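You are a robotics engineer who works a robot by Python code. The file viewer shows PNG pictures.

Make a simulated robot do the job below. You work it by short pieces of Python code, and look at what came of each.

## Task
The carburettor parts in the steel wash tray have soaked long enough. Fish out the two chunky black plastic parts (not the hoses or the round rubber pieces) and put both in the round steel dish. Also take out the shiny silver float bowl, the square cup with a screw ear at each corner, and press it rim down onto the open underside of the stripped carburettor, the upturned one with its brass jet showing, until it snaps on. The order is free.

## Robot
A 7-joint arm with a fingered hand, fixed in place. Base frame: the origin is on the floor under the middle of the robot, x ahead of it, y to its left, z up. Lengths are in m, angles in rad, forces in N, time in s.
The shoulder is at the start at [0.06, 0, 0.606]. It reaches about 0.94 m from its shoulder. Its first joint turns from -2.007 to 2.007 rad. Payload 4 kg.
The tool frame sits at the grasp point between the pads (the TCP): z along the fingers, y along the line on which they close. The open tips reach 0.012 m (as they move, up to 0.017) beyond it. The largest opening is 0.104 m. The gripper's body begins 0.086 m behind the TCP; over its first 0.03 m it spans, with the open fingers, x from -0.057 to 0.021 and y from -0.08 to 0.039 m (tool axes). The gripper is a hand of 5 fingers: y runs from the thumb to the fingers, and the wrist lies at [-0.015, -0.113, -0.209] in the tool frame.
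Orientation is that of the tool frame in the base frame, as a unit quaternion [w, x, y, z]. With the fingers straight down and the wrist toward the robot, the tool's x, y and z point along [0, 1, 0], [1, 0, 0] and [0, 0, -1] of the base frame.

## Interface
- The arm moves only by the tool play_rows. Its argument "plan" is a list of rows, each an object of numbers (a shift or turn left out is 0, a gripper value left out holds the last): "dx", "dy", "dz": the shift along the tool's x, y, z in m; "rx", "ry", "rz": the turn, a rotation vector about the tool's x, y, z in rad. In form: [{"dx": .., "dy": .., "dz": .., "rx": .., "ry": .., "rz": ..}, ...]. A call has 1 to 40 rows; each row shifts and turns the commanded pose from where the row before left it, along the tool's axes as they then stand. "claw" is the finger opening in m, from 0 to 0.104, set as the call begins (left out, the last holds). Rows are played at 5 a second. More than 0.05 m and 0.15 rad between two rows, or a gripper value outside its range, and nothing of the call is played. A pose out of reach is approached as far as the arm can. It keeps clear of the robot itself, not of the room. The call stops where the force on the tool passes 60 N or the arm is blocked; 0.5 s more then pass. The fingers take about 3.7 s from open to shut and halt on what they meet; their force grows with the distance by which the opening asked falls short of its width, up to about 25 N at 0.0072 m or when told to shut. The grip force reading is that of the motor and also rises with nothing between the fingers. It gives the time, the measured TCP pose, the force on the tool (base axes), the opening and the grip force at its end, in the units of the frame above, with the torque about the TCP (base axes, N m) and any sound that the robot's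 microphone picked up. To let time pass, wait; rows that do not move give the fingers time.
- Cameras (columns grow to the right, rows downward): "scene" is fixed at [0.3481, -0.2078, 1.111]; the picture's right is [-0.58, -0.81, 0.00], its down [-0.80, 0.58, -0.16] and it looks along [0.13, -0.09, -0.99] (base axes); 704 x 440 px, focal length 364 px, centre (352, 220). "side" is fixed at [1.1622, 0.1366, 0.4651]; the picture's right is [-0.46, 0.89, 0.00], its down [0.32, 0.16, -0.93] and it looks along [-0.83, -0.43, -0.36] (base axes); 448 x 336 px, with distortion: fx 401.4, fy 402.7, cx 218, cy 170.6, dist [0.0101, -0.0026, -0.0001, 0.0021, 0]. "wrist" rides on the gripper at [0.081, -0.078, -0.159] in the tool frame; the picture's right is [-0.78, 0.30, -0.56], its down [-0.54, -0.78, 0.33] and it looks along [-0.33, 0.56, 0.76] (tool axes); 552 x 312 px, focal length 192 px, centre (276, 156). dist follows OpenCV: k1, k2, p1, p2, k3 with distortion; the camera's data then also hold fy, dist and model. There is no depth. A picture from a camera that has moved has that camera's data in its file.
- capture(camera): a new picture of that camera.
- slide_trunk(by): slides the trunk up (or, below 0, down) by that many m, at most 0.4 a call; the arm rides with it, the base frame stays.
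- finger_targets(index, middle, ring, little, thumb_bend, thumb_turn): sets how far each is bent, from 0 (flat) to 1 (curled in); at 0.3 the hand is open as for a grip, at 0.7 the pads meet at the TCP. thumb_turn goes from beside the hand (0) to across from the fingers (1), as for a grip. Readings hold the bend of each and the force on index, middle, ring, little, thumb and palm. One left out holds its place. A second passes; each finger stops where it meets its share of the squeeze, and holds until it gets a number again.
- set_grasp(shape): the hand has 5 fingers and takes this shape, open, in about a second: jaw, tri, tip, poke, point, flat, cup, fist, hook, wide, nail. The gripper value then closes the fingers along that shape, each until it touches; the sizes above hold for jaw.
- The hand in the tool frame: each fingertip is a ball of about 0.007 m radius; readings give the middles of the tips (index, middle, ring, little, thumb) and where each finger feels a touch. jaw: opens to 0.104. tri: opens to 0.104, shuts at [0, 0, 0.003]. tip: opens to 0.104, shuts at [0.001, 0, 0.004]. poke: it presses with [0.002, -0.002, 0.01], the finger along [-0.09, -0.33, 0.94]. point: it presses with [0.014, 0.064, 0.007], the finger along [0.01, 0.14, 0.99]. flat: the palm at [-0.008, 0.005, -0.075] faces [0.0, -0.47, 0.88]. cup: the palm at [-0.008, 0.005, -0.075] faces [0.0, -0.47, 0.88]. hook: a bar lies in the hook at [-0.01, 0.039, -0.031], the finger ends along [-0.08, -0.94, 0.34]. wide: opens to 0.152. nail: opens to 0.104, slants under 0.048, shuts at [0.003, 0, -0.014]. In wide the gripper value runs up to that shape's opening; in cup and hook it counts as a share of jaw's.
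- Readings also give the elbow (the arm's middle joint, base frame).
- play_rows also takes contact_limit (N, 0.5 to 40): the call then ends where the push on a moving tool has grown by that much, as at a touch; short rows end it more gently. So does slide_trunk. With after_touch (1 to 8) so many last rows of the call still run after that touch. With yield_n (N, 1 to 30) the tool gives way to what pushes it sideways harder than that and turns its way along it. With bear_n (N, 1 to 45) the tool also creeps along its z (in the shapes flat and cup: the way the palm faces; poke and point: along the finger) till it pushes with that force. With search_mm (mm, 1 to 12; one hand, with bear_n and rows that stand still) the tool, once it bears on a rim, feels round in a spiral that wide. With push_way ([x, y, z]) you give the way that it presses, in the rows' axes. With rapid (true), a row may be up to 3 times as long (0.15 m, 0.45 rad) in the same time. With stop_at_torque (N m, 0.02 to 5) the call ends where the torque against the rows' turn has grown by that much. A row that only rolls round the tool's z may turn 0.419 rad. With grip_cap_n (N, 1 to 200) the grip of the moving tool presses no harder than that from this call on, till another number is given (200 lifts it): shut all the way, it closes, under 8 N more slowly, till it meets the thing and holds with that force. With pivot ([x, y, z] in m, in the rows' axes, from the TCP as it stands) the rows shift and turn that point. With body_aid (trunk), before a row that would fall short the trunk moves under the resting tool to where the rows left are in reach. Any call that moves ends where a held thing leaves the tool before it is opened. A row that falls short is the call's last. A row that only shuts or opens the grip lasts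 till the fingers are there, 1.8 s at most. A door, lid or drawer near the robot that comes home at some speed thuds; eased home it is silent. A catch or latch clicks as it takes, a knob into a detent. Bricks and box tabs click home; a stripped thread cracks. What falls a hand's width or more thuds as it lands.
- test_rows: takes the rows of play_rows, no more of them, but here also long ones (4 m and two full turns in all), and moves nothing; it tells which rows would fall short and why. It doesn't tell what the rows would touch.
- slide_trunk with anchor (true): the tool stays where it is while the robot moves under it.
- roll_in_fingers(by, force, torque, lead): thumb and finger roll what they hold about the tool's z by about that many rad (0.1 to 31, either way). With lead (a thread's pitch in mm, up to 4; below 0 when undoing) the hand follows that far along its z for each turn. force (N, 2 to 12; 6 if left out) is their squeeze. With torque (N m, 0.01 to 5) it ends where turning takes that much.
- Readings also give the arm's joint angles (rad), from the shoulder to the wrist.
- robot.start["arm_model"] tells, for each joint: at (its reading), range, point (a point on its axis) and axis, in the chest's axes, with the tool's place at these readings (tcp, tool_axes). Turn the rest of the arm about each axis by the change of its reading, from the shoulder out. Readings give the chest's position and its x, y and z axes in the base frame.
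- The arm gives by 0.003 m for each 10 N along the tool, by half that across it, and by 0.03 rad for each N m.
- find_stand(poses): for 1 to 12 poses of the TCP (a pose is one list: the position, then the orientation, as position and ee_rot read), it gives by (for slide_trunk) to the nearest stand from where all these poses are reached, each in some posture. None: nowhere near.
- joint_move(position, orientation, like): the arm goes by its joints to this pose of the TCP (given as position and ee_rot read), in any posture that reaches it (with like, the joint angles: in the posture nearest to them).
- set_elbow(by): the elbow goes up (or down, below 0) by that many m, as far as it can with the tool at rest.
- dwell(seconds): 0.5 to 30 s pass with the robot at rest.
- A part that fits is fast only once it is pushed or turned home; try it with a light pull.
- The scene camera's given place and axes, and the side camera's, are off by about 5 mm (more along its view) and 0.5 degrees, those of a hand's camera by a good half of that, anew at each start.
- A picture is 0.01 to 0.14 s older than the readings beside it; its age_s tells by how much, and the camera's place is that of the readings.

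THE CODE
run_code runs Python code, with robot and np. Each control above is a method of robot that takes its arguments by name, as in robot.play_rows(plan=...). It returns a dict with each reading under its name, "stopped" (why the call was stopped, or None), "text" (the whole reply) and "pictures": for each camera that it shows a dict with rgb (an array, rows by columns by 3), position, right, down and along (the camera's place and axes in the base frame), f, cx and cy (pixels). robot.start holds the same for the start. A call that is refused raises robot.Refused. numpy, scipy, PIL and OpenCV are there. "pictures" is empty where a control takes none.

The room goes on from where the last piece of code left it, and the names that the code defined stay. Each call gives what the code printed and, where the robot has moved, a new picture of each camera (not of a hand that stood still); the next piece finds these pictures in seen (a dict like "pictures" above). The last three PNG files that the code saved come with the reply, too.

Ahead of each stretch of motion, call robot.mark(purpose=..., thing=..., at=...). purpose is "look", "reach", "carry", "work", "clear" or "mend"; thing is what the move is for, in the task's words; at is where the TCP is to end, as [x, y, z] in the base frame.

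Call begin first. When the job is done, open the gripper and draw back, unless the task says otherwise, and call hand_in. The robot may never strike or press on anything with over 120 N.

Request:
begin()

```text
The code runs in /workdir/runs/start0.
time: 0.0
position: [0.2538, -0.3467, 0.3325]
ee_rot: [-0.001, 0.707, 0.707, 0.0]
contact_force: [1.0, 0.4, 0.3]
torque: [0.01, 0.0, -0.03]
width: 0.1038
grasp_force: 0.0
shape: jaw
bend: [0.3, 0.3, 0.3, 0.3, 0.3, 0.97]
finger forces: [0.0, 0.0, 0.0, 0.0, 0.1, 0.1]
fingertips: [[0.0062, 0.0587, 0.0026], [-0.0109, 0.0594, 0.0045], [-0.0272, 0.059, -0.0002], [-0.0429, 0.0573, -0.0192], [-0.0001, -0.059, 0.003]]
joint angles: [1.14, 0.756, -0.248, 2.011, -1.745, -0.803, 0.6]
elbow: [0.1602, -0.2184, 0.8603]
trunk travel left (down, up): [-0.186, 0.804]
chest position: [0.0007, -0.0009, 0.6061]
chest axes: [[1.0, 0.0004, -0.0005], [-0.0004, 1.0, 0.0008], [0.0005, -0.0008, 1.0]]
at 0 s; pictures: scene, wrist, side
```

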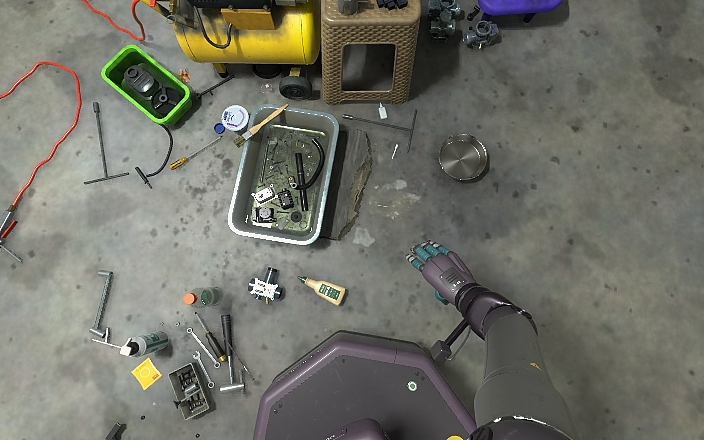

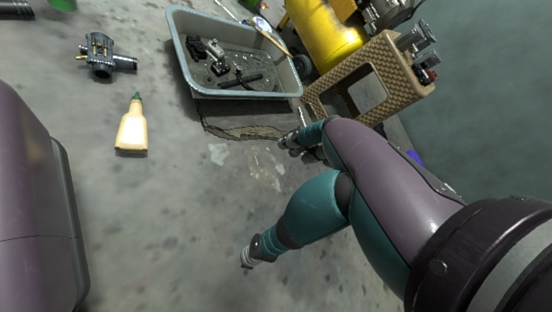

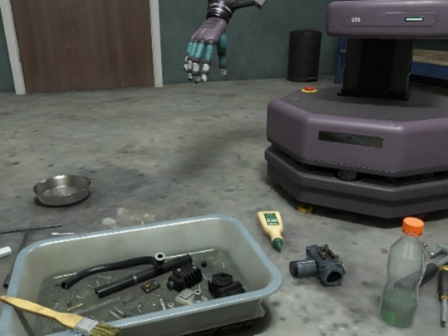

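```python
from PIL import Image
import cv2, json
S=robot.start
print({k:v for k,v in S.items() if k not in('pictures','text')})
for c,p in S['pictures'].items():
    print(c,{k:v for k,v in p.items() if k!='rgb'})
def crop(p,box,s,name,interp=Image.LANCZOS):
    im=Image.fromarray(p['rgb'] if isinstance(p,dict) else p).crop(box)
    im=im.resize((im.width*s,im.height*s),interp); im.save(name)
P=S['pictures']
crop(P['scene'],(215,95,375,255),6,'a.png')
crop(P['side'],(0,200,300,336),4,'b.png')
crop(P['scene'],(230,255,310,315),12,'c.png')
```

```text
{'stopped': None, 'time': 0.0, 'position': [0.2538, -0.3467, 0.3325], 'ee_rot': [-0.001, 0.707, 0.707, 0.0], 'contact_force': [1.0, 0.4, 0.3], 'torque': [0.01, 0.0, -0.03], 'width': 0.1038, 'grasp_force': 0.0, 'shape': 'jaw', 'bend': [0.3, 0.3, 0.3, 0.3, 0.3, 0.97], 'finger forces': [0.0, 0.0, 0.0, 0.0, 0.1, 0.1], 'fingertips': [[0.0062, 0.0587, 0.0026], [-0.0109, 0.0594, 0.0045], [-0.0272, 0.059, -0.0002], [-0.0429, 0.0573, -0.0192], [-0.0001, -0.059, 0.003]], 'joint angles': [1.14, 0.756, -0.248, 2.011, -1.745, -0.803, 0.6], 'elbow': [0.1602, -0.2184, 0.8603], 'trunk travel left (down, up)': [-0.186, 0.804], 'chest position': [0.0007, -0.0009, 0.6061], 'chest axes': [[1.0, 0.0004, -0.0005], [-0.0004, 1.0, 0.0008], [0.0005, -0.0008, 1.0]], 'arm_model': {'at': [1.13953, 0.7566, -0.24714, 2.0101, -1.74515, -0.80233, 0.60022], 'range': [[-1.95477, 1.95477], [-0.31416, 2.70526], [-2.56563, 2.56563], [0.03491, 2.6529], [-2.86234, 2.86234], [-2.00713, 2.00713], [-3.00197, 3.00197]], 'point': [[0.0597, 0.0004, -0.0999], [0.0597, 0.0005, 0.0001], [0.0898, -0.0649, 0.0766], [0.16, -0.2176, 0.2549], [0.1537, -0.2632, 0.1528], [0.1404, -0.3603, -0.0641], [0.1825, -0.3604, -0.12]], 'axis': [[0.0005, -0.0008, -1.0], [0.9084, 0.418, 0.0001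], [0.2866, -0.623, 0.7279], [0.9553, 0.2435, -0.1677], [-0.056, -0.4078, -0.9113], [-0.4516, 0.8244, -0.3412], [0.6013, -0.0012, -0.799]], 'slides': [False, False, False, False, False, False, False], 'tcp': [0.2537, -0.3456, -0.2734], 'tool_axes': [[-0.0004, 1.0, -0.0018], [1.0, 0.0004, -0.0006], [-0.0006, -0.0018, -1.0]]}}
scene {'position': array([ 0.3481, -0.2078,  1.111 ]), 'right': array([-0.5838, -0.8119,  0.    ]), 'down': array([-0.8016,  0.5764, -0.1587]), 'along': array([ 0.1289, -0.0927, -0.9873]), 'f': 364.5, 'cx': 352.0, 'cy': 220.0, 'age_s': 0.069}
wrist {'position': array([ 0.1779, -0.2643,  0.4905]), 'right': array([ 0.2972, -0.7763,  0.5559]), 'down': array([-0.7777, -0.5345, -0.3307]), 'along': array([ 0.5539, -0.334 , -0.7627]), 'f': 191.5, 'cx': 276.0, 'cy': 156.0, 'age_s': 0.038}
side {'position': array([1.1622, 0.1366, 0.4651]), 'right': array([-0.4583,  0.8888,  0.    ]), 'down': array([ 0.3157,  0.1628, -0.9348]), 'along': array([-0.8308, -0.4284, -0.3552]), 'f': 401.4, 'cx': 218.0, 'cy': 170.6, 'fy': 402.7, 'dist': array([ 0.0101, -0.0026, -0.0001,  0.0021,  0.    ]), 'model': 'radial', 'age_s': 0.099}
at 0 s; pictures: a.png, b.png, c.png
```

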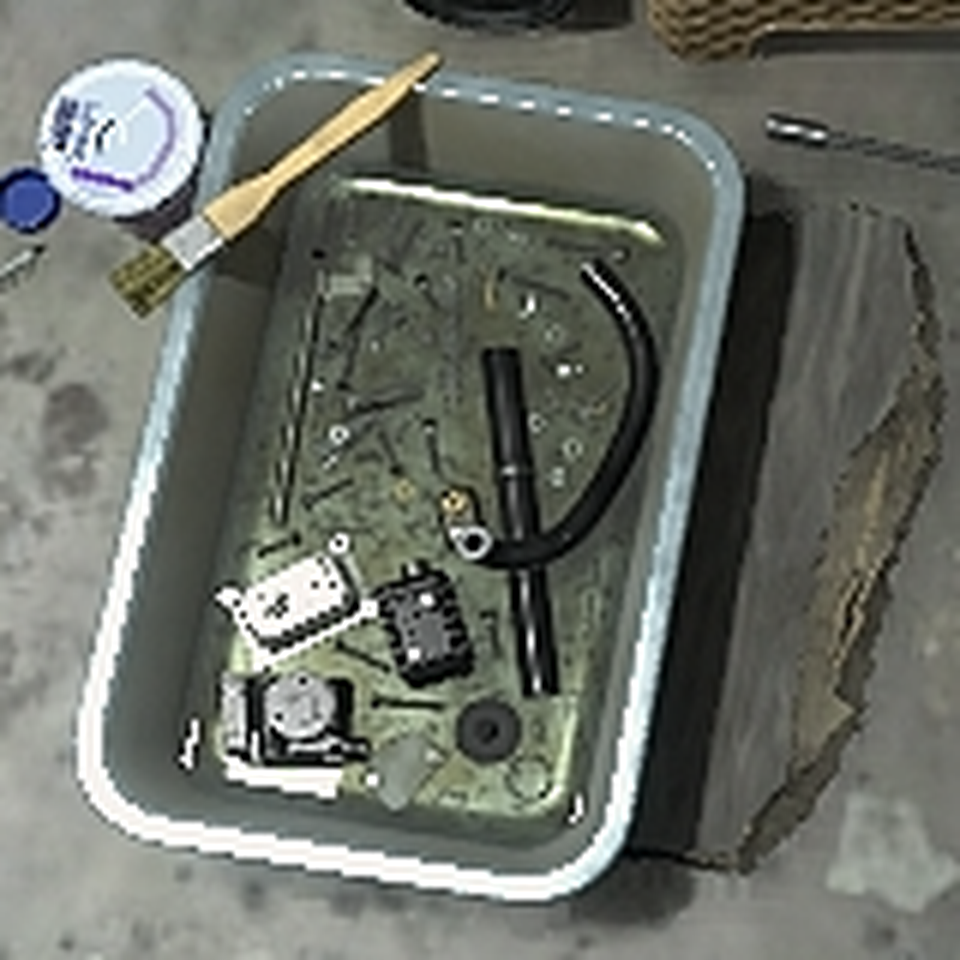

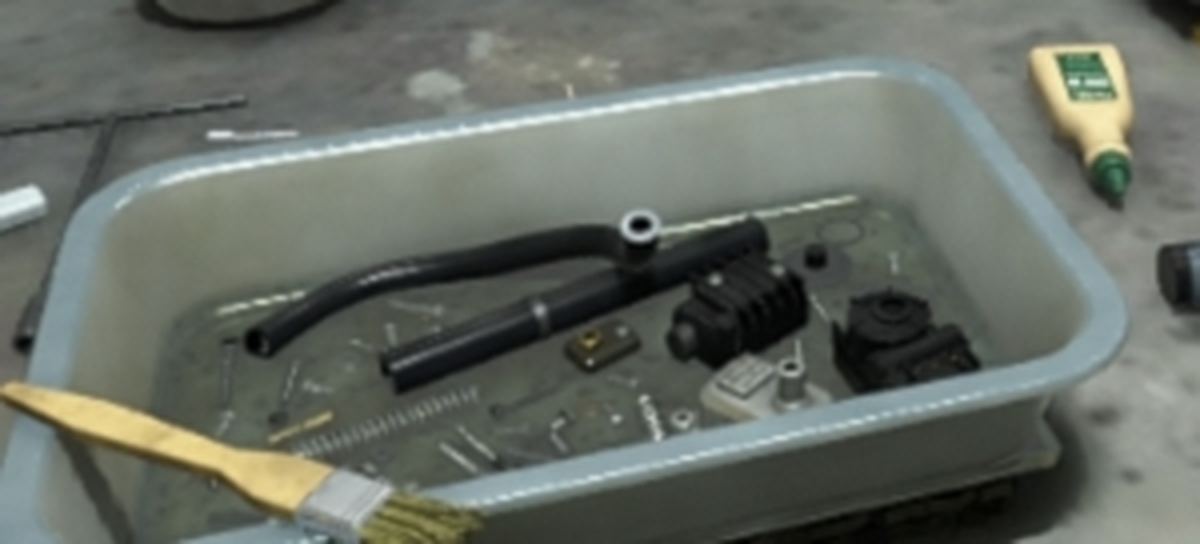

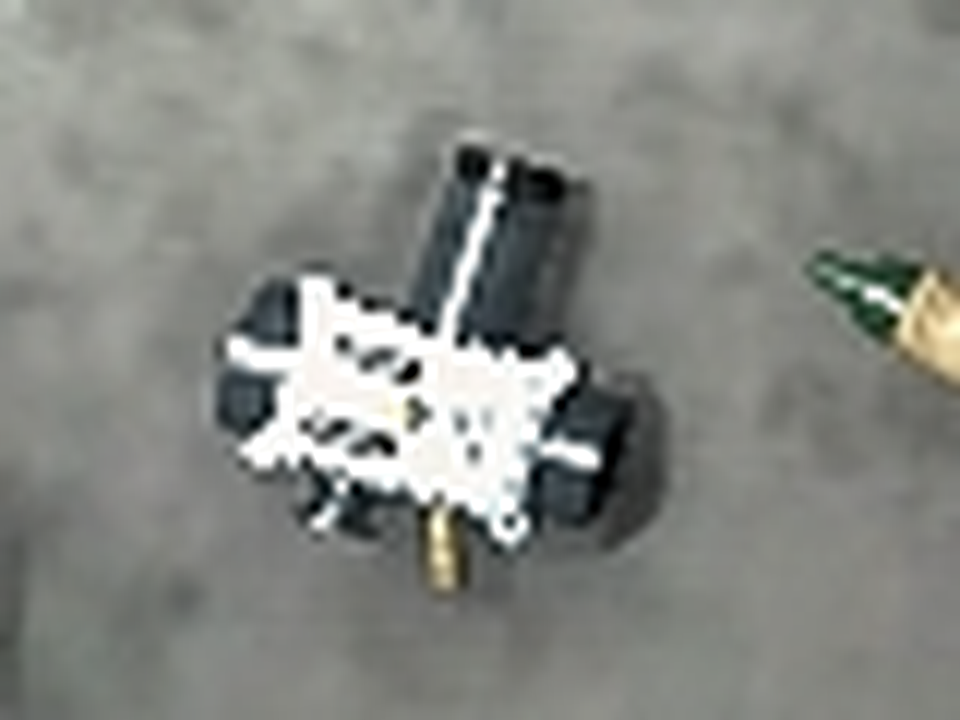

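```python
def avgcap(cam,n=8):
    ims=[]
    for i in range(n):
        r=robot.capture(camera=cam); p=r['pictures'][cam]; ims.append(p['rgb'].astype(float))
    p=dict(p); p['rgb']=np.clip(np.mean(ims,0),0,255).astype(np.uint8); p['sd']=np.std(ims,0).mean()
    return p
A={c:avgcap(c,6) for c in ['scene','side','wrist']}
print([A[c]['sd'] for c in A])
crop(A['side'],(275,230,355,300),12,'a.png',Image.BICUBIC)
crop(A['side'],(155,250,265,320),10,'b.png',Image.BICUBIC)
crop(A['wrist'],(60,0,310,130),5,'c.png',Image.BICUBIC)
```

```text
[np.float64(0.6597670751766646), np.float64(0.6636619598697006), np.float64(3.749515026005572)]
at 0 s; pictures: a.png, b.png, c.png
```

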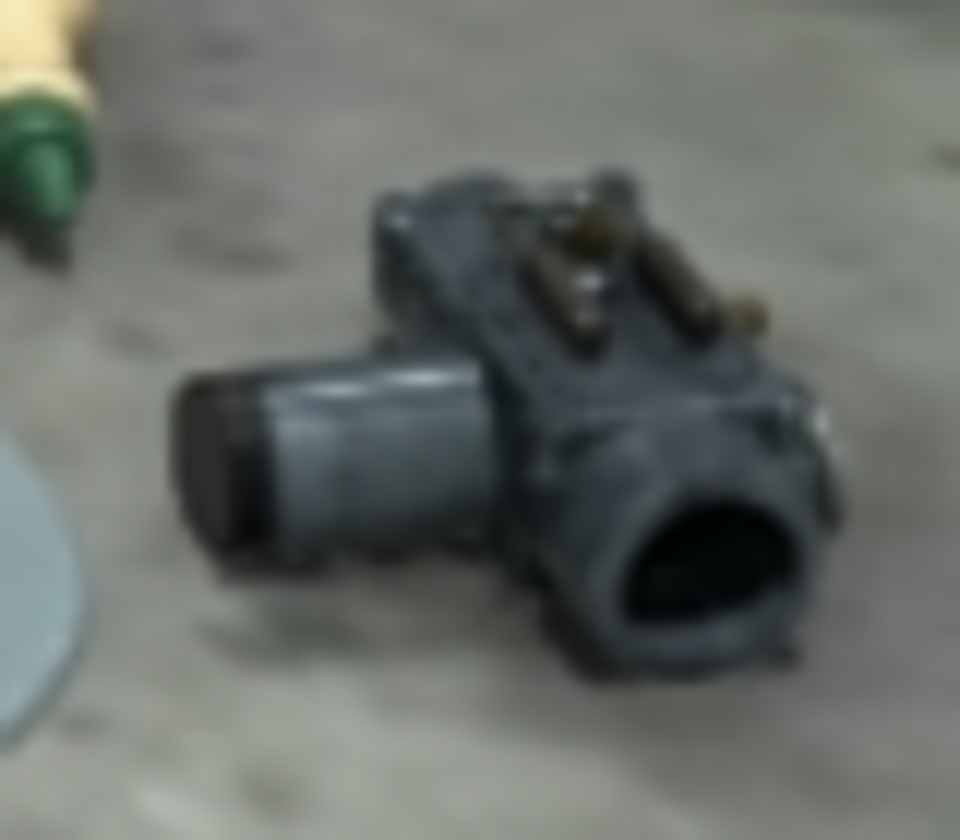

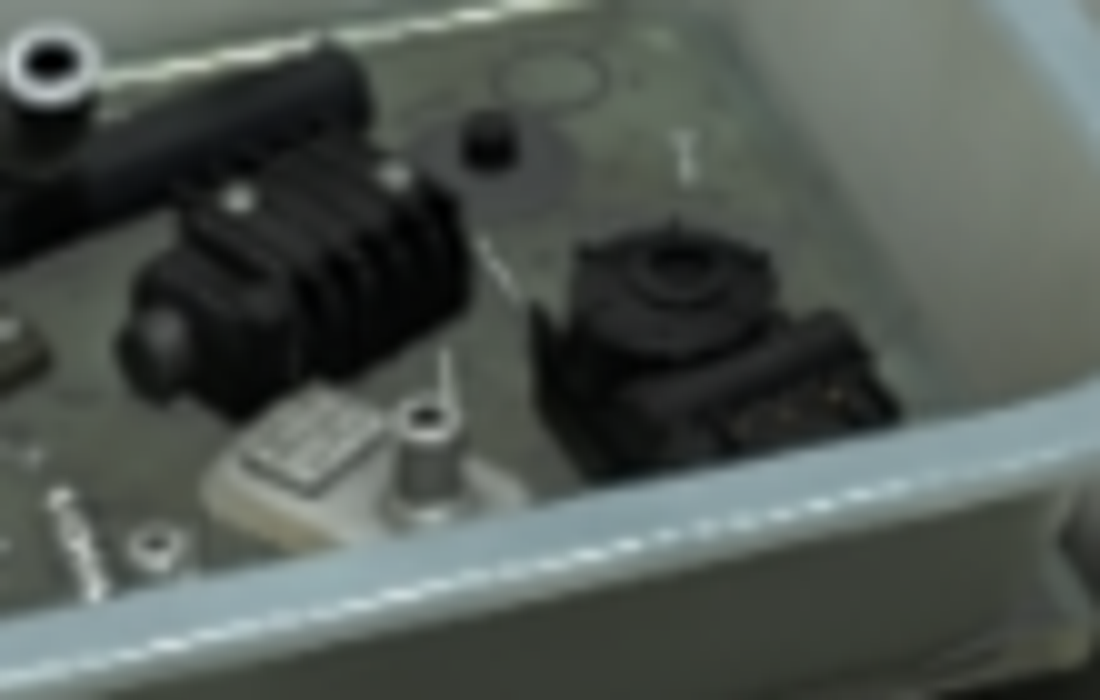

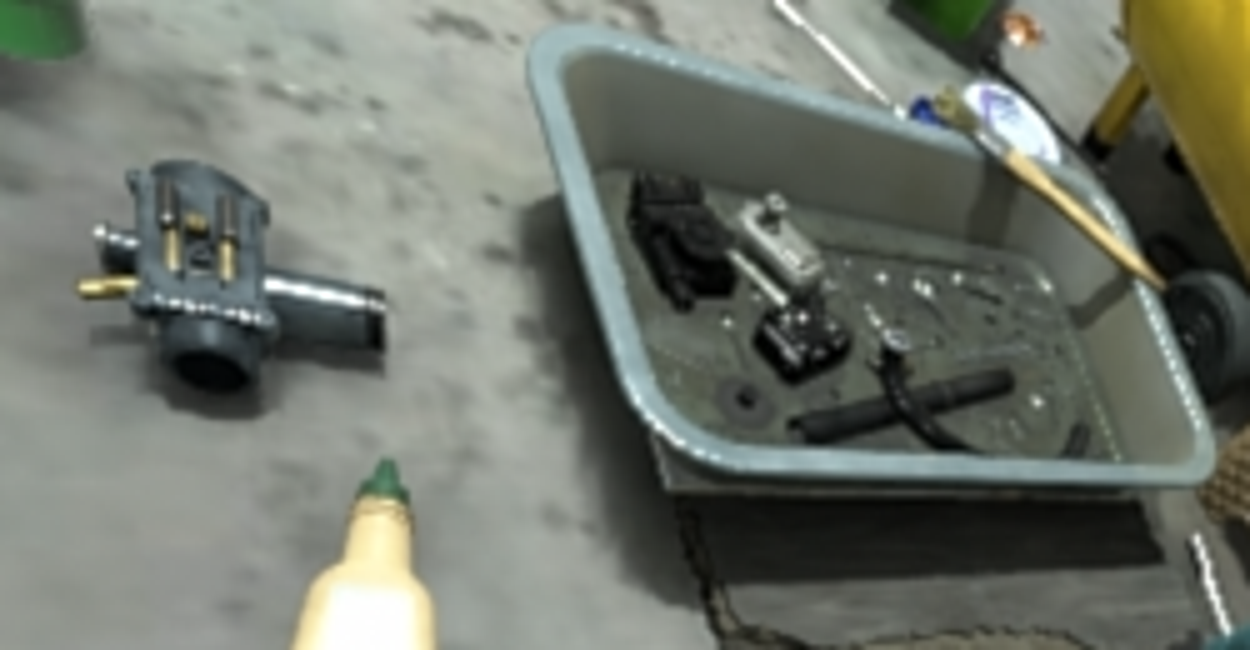

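```python
from scipy.spatial.transform import Rotation as Rot
def ray(p,u,v):
    if 'dist' in p:
        K=np.array([[p['f'],0,p['cx']],[0,p['fy'],p['cy']],[0,0,1]])
        x,y=cv2.undistortPoints(np.array([[[u,v]]],float),K,np.array(p['dist']))[0,0]
    else: x,y=(u-p['cx'])/p['f'],(v-p['cy'])/p['f']
    d=np.array(p['along'])+x*np.array(p['right'])+y*np.array(p['down'])
    return np.array(p['position']),d/np.linalg.norm(d)
def proj(p,X):
    X=np.atleast_2d(X)-np.array(p['position'])
    z=X@p['along'];x=X@p['right']/z;y=X@p['down']/z
    if 'dist' in p:
        k1,k2,p1,p2,k3=p['dist'];r2=x*x+y*y;k=1+k1*r2+k2*r2*r2+k3*r2**3
        x,y=x*k+2*p1*x*y+p2*(r2+2*x*x),y*k+p1*(r2+2*y*y)+2*p2*x*y
    return np.stack([p['cx']+p['f']*x,p['cy']+p.get('fy',p['f'])*y],-1)
def atz(p,u,v,z):
    o,d=ray(p,u,v);return o+d*(z-o[2])/d[2]
def tri(obs):
    M=np.zeros((3,3));b=np.zeros(3)
    for p,u,v in obs:
        o,d=ray(p,u,v);Q=np.eye(3)-np.outer(d,d);M+=Q;b+=Q@o
    X=np.linalg.solve(M,b)
    return X.round(4),[(proj(p,X)[0]-[u,v]).round(1) for p,u,v in obs]
sc,sd,wr=A['scene'],A['side'],A['wrist']
def a(x,y): return (sc,215+x/6,95+y/6)
def c_(x,y): return (sc,230+x/12,255+y/12)
def b(x,y): return (sd,155+x/10,250+y/10)
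def b0(x,y): return (sd,x/4,200+y/4)
def b1(x,y): return (sd,275+x/12,230+y/12)
def w(x,y): return (wr,60+x/5,y/5)
print('banjo',tri([a(472,540),b(50,62),w(893,340)]))
print('diaphragm',tri([a(488,732),b(490,140),w(745,398)]))
print('bowl drain',tri([a(278,605),b(427,415),w(776,203)]))
print('blk2 top',tri([a(300,703),b(678,265),w(705,240)]))
print('blk1 screw',tri([a(427,598),b(238,197)]))
print('blk1 screw2',tri([a(415,657),b(397,176)]))
print('jet',tri([c_(405,412),b1(592,228),w(197,222)]))
print('brass tube',tri([c_(443,585),b1(750,312),w(82,289)]))
print('bottle tip',tri([c_(812,266),b1(55,245),w(388,460)]))
print('brush end',tri([a(437,60),b0(3,390),w(1163,283)]))
print('hose end',tri([a(590,265),b0(258,342)]))
for z in (0.09,0.1,0.11,0.12):
    print(z,[atz(*a(*q),z)[:2].round(3) for q in [(100,810),(580,890),(725,135),(255,70)]])
```

```text
banjo (array([ 0.6695, -0.2287,  0.0751]), [array([-0., -1.]), array([ 1.7, -0.1]), array([0.1, 0.4])])
diaphragm (array([ 0.5976, -0.1809,  0.0318]), [array([-0.1, -1.4]), array([ 1.6, -0.5]), array([-0.3,  0.7])])
bowl drain (array([ 0.7059, -0.1317,  0.0631]), [array([-1.2, -1.8]), array([ 1.9, -1.9]), array([-0.5,  2. ])])
blk2 top (array([ 0.6537, -0.1154,  0.0595]), [array([ 0.6, -0.6]), array([0.6, 0.2]), array([-0.4, -0.4])])
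blk1 screw (array([ 0.6635, -0.195 ,  0.0538]), [array([ 0.4, -0.8]), array([1.4, 0.2])])
blk1 screw2 (array([ 0.643 , -0.174 ,  0.0522]), [array([ 0.5, -1. ]), array([1.8, 0.2])])
jet (array([0.4729, 0.0138, 0.0519]), [array([-0.2, -0.8]), array([ 1.5, -0.7]), array([0.7, 1.4])])
brass tube (array([0.4354, 0.0346, 0.0203]), [array([ 0.4, -0.7]), array([ 1.7, -0.3]), array([0.7, 0.7])])
bottle tip (array([ 0.4497, -0.0805,  0.0084]), [array([-0.1, -1.3]), array([ 1.8, -0.5]), array([0.1, 1. ])])
brush end (array([ 0.882 , -0.3528,  0.0952]), [array([-1. , -2.7]), array([ 2.9, -2.1]), array([-1.1,  1.2])])
hose end (array([ 0.7679, -0.3625,  0.0324]), [array([ 0.2, -1. ]), array([1.8, 0.3])])
0.09 [array([ 0.657, -0.011]), array([ 0.494, -0.173]), array([ 0.76 , -0.445]), array([ 0.924, -0.275])]
0.1 [array([ 0.654, -0.013]), array([ 0.492, -0.173]), array([ 0.756, -0.442]), array([ 0.919, -0.274])]
0.11 [array([ 0.651, -0.015]), array([ 0.491, -0.174]), array([ 0.752, -0.44 ]), array([ 0.913, -0.273])]
0.12 [array([ 0.648, -0.017]), array([ 0.489, -0.174]), array([ 0.748, -0.438]), array([ 0.908, -0.273])]
at 0 s; pictures: none, as the robot has not moved
```

```python
from PIL import ImageDraw
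def ortho(p,z,xr,yr,res,name=None,grid=0.02,gamma=1.0):
    # image: up=+x, right=-y
    W=int((yr[1]-yr[0])/res);H=int((xr[1]-xr[0])/res)
    jj,ii=np.meshgrid(np.arange(W)+.5,np.arange(H)+.5)
    X=np.stack([xr[1]-ii*res,yr[1]-jj*res,np.full_like(ii,z)],-1).reshape(-1,3)
    uv=(proj(p,X)-0.5).reshape(H,W,2).astype(np.float32)
    im=cv2.remap(p['rgb'],uv[...,0],uv[...,1],cv2.INTER_CUBIC)
    if gamma!=1: im=(255*(im/255.)**gamma).astype(np.uint8)
    im=Image.fromarray(im);d=ImageDraw.Draw(im,'RGBA')
    if grid:
        for x in np.arange(np.ceil(xr[0]/grid)*grid,xr[1],grid):
            v=(xr[1]-x)/res;d.line([(0,v),(W,v)],fill=(0,255,255,60));d.text((2,v),'%.2f'%x,fill=(255,255,0))
        for y in np.arange(np.ceil(yr[0]/grid)*grid,yr[1],grid):
            u=(yr[1]-y)/res;d.line([(u,0),(u,H)],fill=(0,255,255,60));d.text((u,2),'%.2f'%y,fill=(255,255,0))
    im.topx=lambda q:((yr[1]-q[1])/res,(xr[1]-q[0])/res)
    if name: im.save(name)
    return im
ortho(sc,0.045,(0.55,0.80),(-0.28,0.0),0.00025,'a.png',gamma=0.7)
ortho(sc,0.045,(0.40,0.56),(-0.08,0.10),0.0002,'b.png')
ortho(sc,0.03,(0.25,1.0),(-0.85,0.25),0.001,'c.png',grid=0.1)
```

```text
at 0 s; pictures: a.png, b.png, c.png
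```

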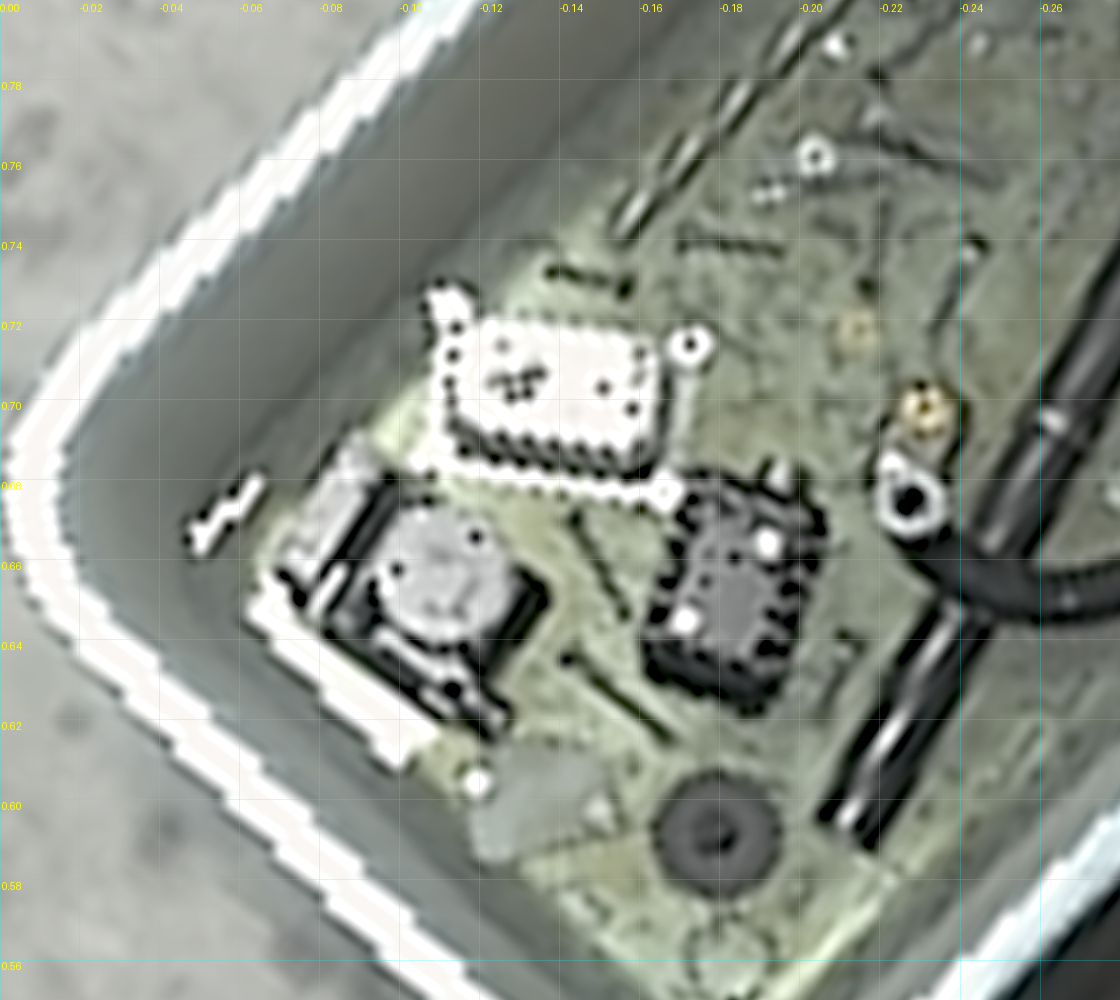

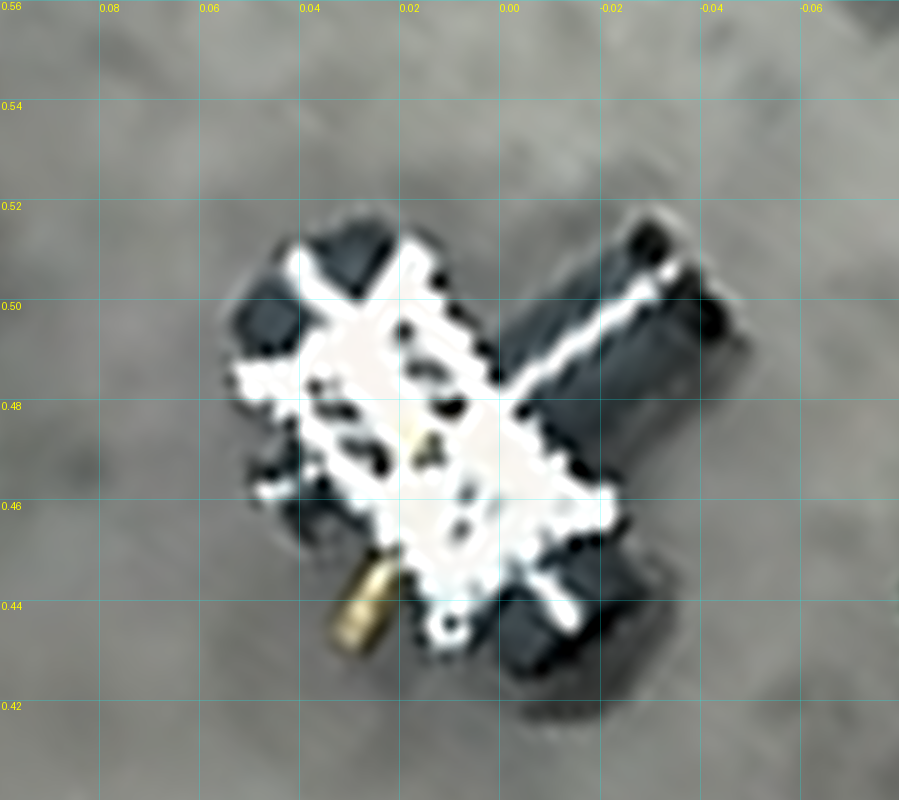

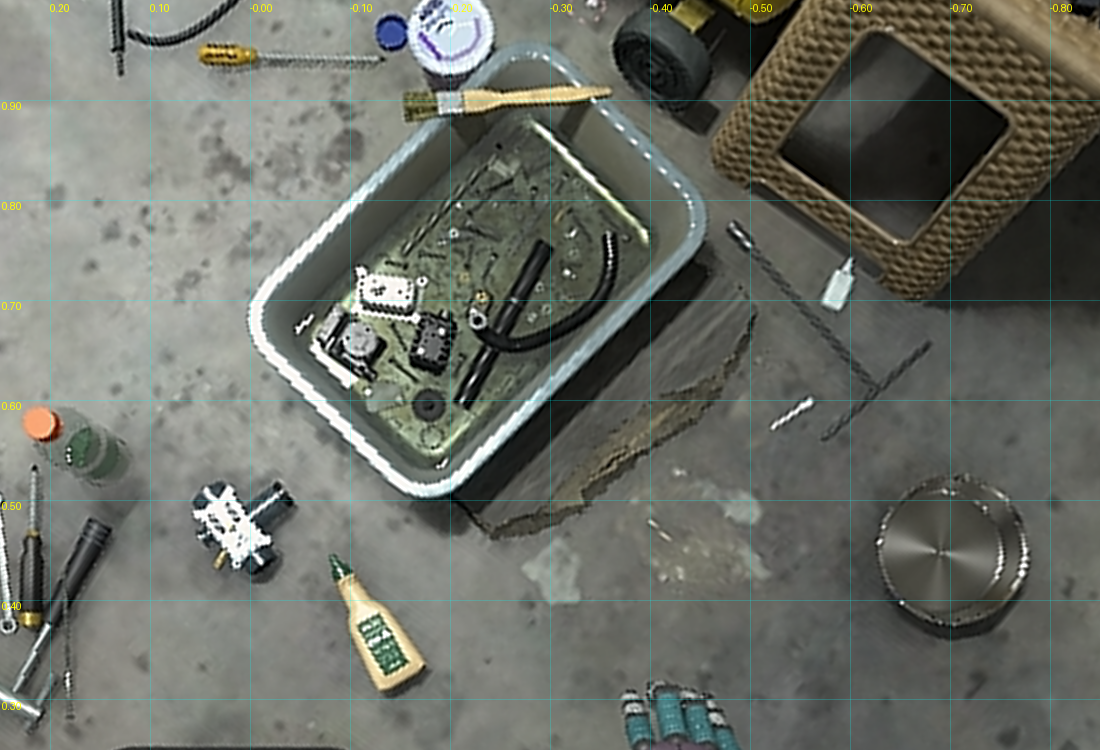

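```python
def Rz(yaw,lean=0,roll=0):
    t=np.radians(yaw); y=np.array([np.cos(t),np.sin(t),0]); z=np.array([0,0,-1.]); x=np.cross(y,z)
    R=np.stack([x,y,z],1)
    # lean>0: fingers point forward (toward tool y)
    return R@Rot.from_rotvec([-np.radians(lean),0,0]).as_matrix()@Rot.from_rotvec([0,np.radians(roll),0]).as_matrix()
def quat(R):
    q=Rot.from_matrix(R).as_quat();return [float(q[3]),*map(float,q[:3])]
def Rq(q): return Rot.from_quat([*q[1:],q[0]]).as_matrix()
print(Rz(0,15).round(2))
poses={'bowl':([0.70,-0.14,0.045],Rz(-8)),'carb':([0.472,0.014,0.06],Rz(-51)),'b1':([0.653,-0.184,0.045],Rz(70)),'b1r':([0.653,-0.184,0.045],Rz(-110)),'b2':([0.652,-0.105,0.045],Rz(-35)),
'dish0':([0.44,-0.69,0.03],Rz(-55)),'dish10':([0.44,-0.69,0.03],Rz(-55,10)),'dish20':([0.45,-0.72,0.03],Rz(-55,20)),'dishy':([0.45,-0.70,0.03],Rz(-30,20))}
for k,(p,R) in poses.items():
    r=robot.find_stand(poses=[list(p)+quat(R)]);print(k,r['text'])
r=robot.find_stand(poses=[list(poses[k][0])+quat(poses[k][1]) for k in ['bowl','carb','b1','b2','dish10']]);print(r)
crop(sd,(20,160,110,220),10,'a.png',Image.BICUBIC)
crop(sd,(170,0,270,100),9,'b.png',Image.BICUBIC)
crop(sc,(425,120,505,200),10,'c.png',Image.BICUBIC)
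```

```text
[[ 0.    0.97  0.26]
 [ 1.    0.    0.  ]
 [ 0.    0.26 -0.97]]
bowl by: -0.1
carb by: 0.0
b1 by: None
b1r by: None
b2 by: -0.1
dish0 by: None
dish10 by: None
dish20 by: None
dishy by: None
{'stopped': None, 'text': 'by: None', 'by': None, 'pictures': {}}
at 0 s; pictures: scene, wrist, side, a.png, b.png, c.png
```

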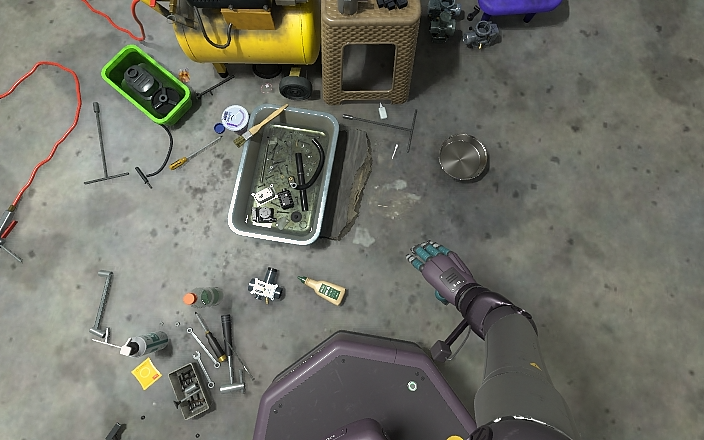

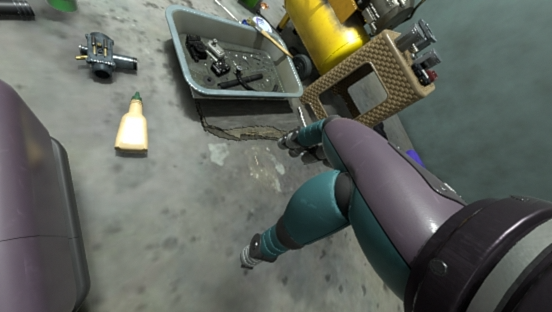

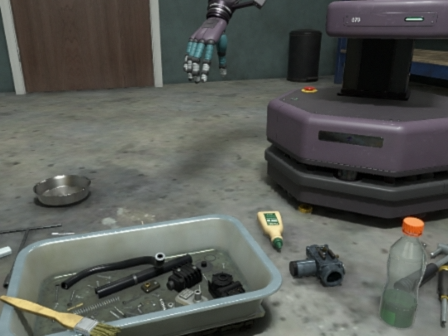

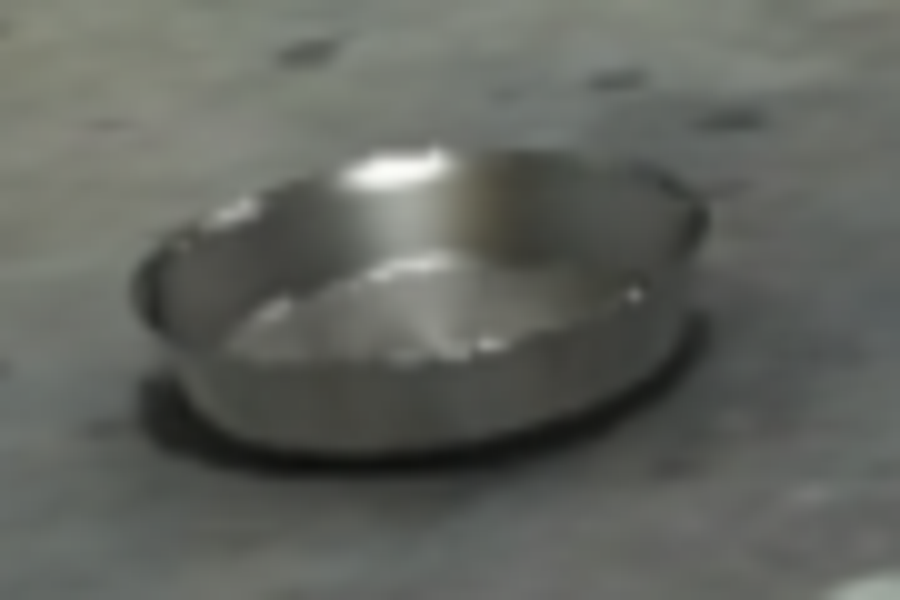

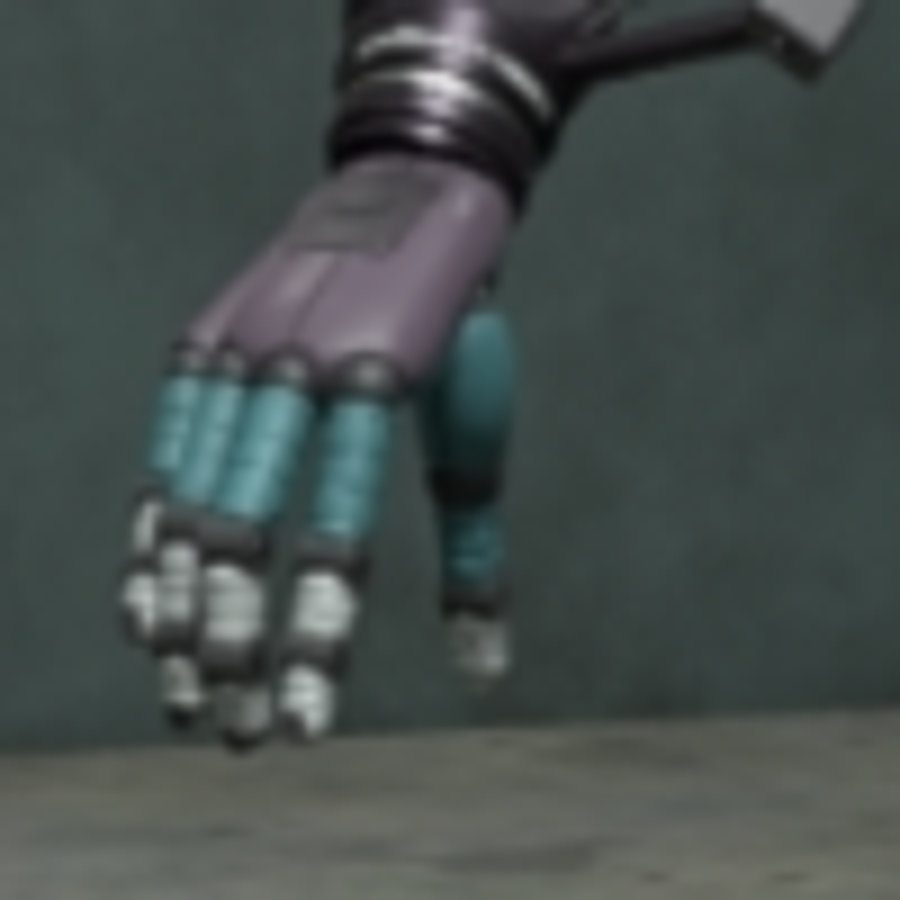

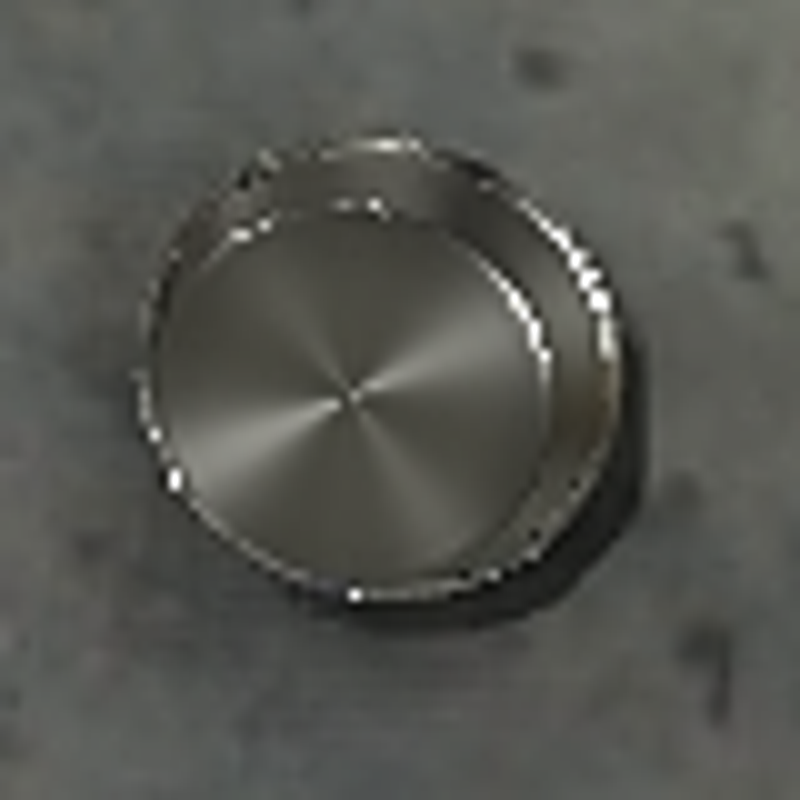

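```python
from scipy.spatial.transform import Slerp
from scipy.special import comb
last=dict(S)
def rep(r):
    global last
    if 'position' in r: last=r
    print(r['text']); return r
def cur(): return np.array(last['position'],float),Rq(last['ee_rot'])
def rows_from(poses,p0=None,R0=None):
    if p0 is None: p0,R0=cur()
    rows=[]
    for p,R in poses:
        d=R0.T@(np.array(p)-p0); rv=Rot.from_matrix(R0.T@R).as_rotvec()
        rows.append(dict(zip(['dx','dy','dz','rx','ry','rz'],map(float,[*d,*rv]))));p0,R0=np.array(p),R
    return rows
def path(ctrl,R1=None,step=0.04,rstep=0.12,rwin=(0,1),nmin=2,start=None):
    p0,R0=start if start is not None else cur()
    if R1 is None: R1=R0
    C=np.array([p0]+[np.array(c,float) for c in ctrl]);m=len(C)-1
    t=np.linspace(0,1,400);B=sum(comb(m,i)*(t**i*(1-t)**(m-i))[:,None]*C[i] for i in range(m+1))
    L=np.r_[0,np.cumsum(np.linalg.norm(np.diff(B,axis=0),axis=1))]+t*1e-9
    sl=Slerp([0,1],Rot.from_matrix([R0,R1]))
    for n in range(nmin,41):
        tt=(np.arange(n)+.5)/n; v=np.minimum(1,np.minimum(tt,1-tt)/0.25+0.15); s=np.cumsum(v)/v.sum()
        ps=[np.array([np.interp(x*L[-1],L,B[:,k]) for k in range(3)]) for x in s]
        Rs=[sl(float(np.clip((x-rwin[0])/(rwin[1]-rwin[0]),0,1))).as_matrix() for x in s]
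        rows=rows_from(list(zip(ps,Rs)),p0,R0)
        if max(np.linalg.norm([r['dx'],r['dy'],r['dz']]) for r in rows)<=step and max(np.linalg.norm([r['rx'],r['ry'],r['rz']]) for r in rows)<=rstep:
            path.ps=np.array(ps);path.Rs=Rs;return rows
    raise Exception('too long')
def wdist(p,R,zs=0.426): return np.linalg.norm(np.array(p)+R@[-0.015,-0.113,-0.209]-[0.06,0,zs])
for k,(p,R) in poses.items(): print(k,round(wdist(p,R),3))
print('dish',atz(sc,460,159.9,0.002),tri([(sc,463,157),(sd,62,185.6)]))
rows=path([[0.695,-0.14,0.31]],Rz(-8),step=0.048)
t=robot.test_rows(plan=rows);print(len(rows),t['text'])
```

```text
bowl 0.571
carb 0.376
b1 0.663
b1r 0.645
b2 0.523
dish0 0.703
dish10 0.677
dish20 0.688
dishy 0.706
dish [ 0.44974552 -0.7019945   0.002     ] (array([ 0.4524, -0.7063,  0.033 ]), [array([ 0.5, -1.8]), array([2.1, 0.5])])
13 every row is in reach
fingertips at the last pose, as now bent (base frame): [[0.753, -0.141, 0.307], [0.752, -0.158, 0.306], [0.75, -0.175, 0.31], [0.746, -0.19, 0.329], [0.637, -0.131, 0.308]]
at 0 s; pictures: scene, wrist, side
```

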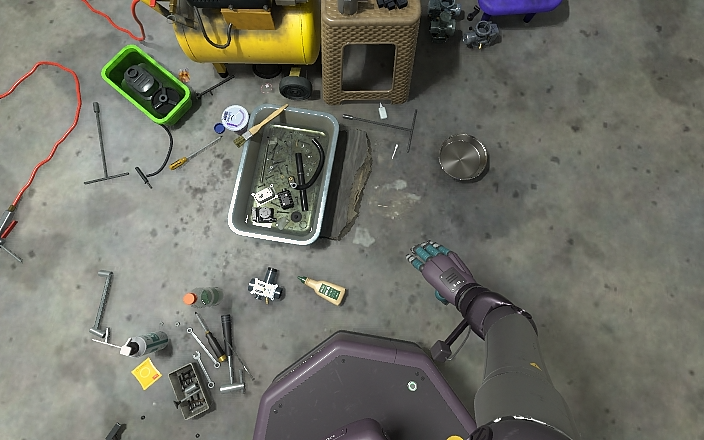

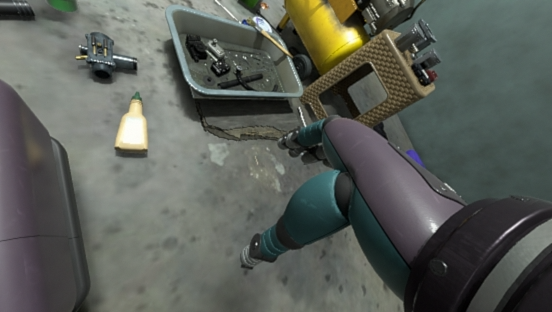

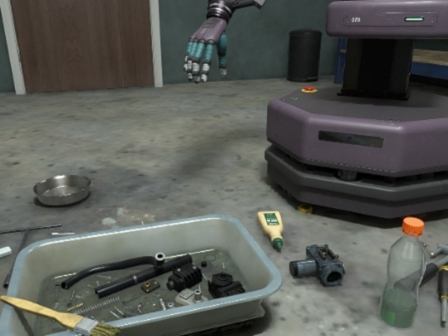

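```python
robot.mark(purpose="reach",thing="silver float bowl",at=[0.70,-0.14,0.048])
r=rep(robot.set_grasp(shape='tri'))
rows=path([[0.695,-0.14,0.31]],Rz(-8),step=0.048)
r=rep(robot.play_rows(plan=rows,claw=0.05))
V={0:A}
V[1]={c:avgcap(c,6) for c in ['scene','side','wrist']};V[1]['r']=dict(last);V[0]['r']=dict(S)
r=rep(robot.slide_trunk(by=-0.18))
V[2]={c:avgcap(c,8) for c in ['scene','side','wrist']};V[2]['r']=dict(last)
crop(V[2]['wrist'],(150,60,400,312),4,'a.png',Image.BICUBIC)
crop(V[1]['wrist'],(0,60,400,312),3,'b.png',Image.BICUBIC)
```

```text
time: 0.9
position: [0.2536, -0.3468, 0.3325]
ee_rot: [-0.001, 0.707, 0.707, 0.0]
contact_force: [0.6, 0.5, 0.9]
torque: [-0.01, 0.02, -0.04]
width: 0.1024
grasp_force: 0.1
shape: tri
bend: [0.31, 0.3, 0.93, 0.92, 0.3, 0.97]
finger forces: [0.0, 0.1, 0.0, 0.0, 0.1, 0.0]
fingertips: [[0.0093, 0.0579, 0.0032], [-0.0091, 0.0593, 0.0036], [-0.0249, -0.0073, -0.0518], [-0.0364, -0.0078, -0.056], [-0.0001, -0.059, 0.003]]
joint angles: [1.14, 0.756, -0.248, 2.011, -1.745, -0.803, 0.6]
elbow: [0.159, -0.2149, 0.8578]
trunk travel left (down, up): [-0.186, 0.804]
chest position: [0.0007, -0.0009, 0.6061]
chest axes: [[1.0, -0.0001, -0.0005], [0.0001, 1.0, 0.0008], [0.0005, -0.0008, 1.0]]
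time: 4.5
position: [0.6961, -0.1378, 0.3087]
ee_rot: [-0.001, 0.755, 0.656, 0.001]
contact_force: [0.5, -0.5, 0.2]
torque: [-0.03, 0.01, 0.0]
width: 0.0499
grasp_force: 0.0
shape: tri
bend: [0.51, 0.51, 0.95, 0.96, 0.5, 1.0]
finger forces: [0.0, 0.0, 0.0, 0.0, 0.1, 0.1]
fingertips: [[0.0084, 0.032, 0.0033], [-0.0088, 0.0321, 0.0036], [-0.0243, -0.0076, -0.0543], [-0.0365, -0.0081, -0.0621], [0.0003, -0.033, 0.0032]]
joint angles: [0.489, 1.089, 0.367, 1.354, -1.084, 0.176, 0.749]
elbow: [0.3341, -0.1446, 0.768]
joints allow a turn about the tool's z of: [2.094, -1.571]
trunk travel left (down, up): [-0.186, 0.804]
chest position: [0.0016, 0.0005, 0.6062]
chest axes: [[1.0, 0.0, -0.002], [0.0, 1.0, 0.0001], [0.002, -0.0001, 1.0]]
time: 7.1
position: [0.6966, -0.1394, 0.1328]
ee_rot: [0.0, 0.755, 0.656, 0.001]
contact_force: [-0.2, -0.6, 0.1]
torque: [-0.02, -0.04, 0.03]
width: 0.0499
grasp_force: 0.0
shape: tri
bend: [0.51, 0.51, 0.95, 0.96, 0.5, 1.0]
finger forces: [0.0, 0.0, 0.0, 0.0, 0.1, 0.0]
fingertips: [[0.0084, 0.032, 0.0033], [-0.0088, 0.0321, 0.0036], [-0.0243, -0.0076, -0.0543], [-0.0365, -0.0081, -0.0621], [0.0003, -0.033, 0.0032]]
joint angles: [0.487, 1.084, 0.365, 1.354, -1.068, 0.176, 0.735]
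elbow: [0.3326, -0.1446, 0.5914]
trunk travel left (down, up): [-0.006, 0.984]
chest position: [0.0012, 0.0007, 0.4256]
chest axes: [[1.0, 0.0, -0.002], [0.0, 1.0, 0.0001], [0.002, -0.0001, 1.0]]
at 7 s; pictures: scene, wrist, side, a.png, b.png
```

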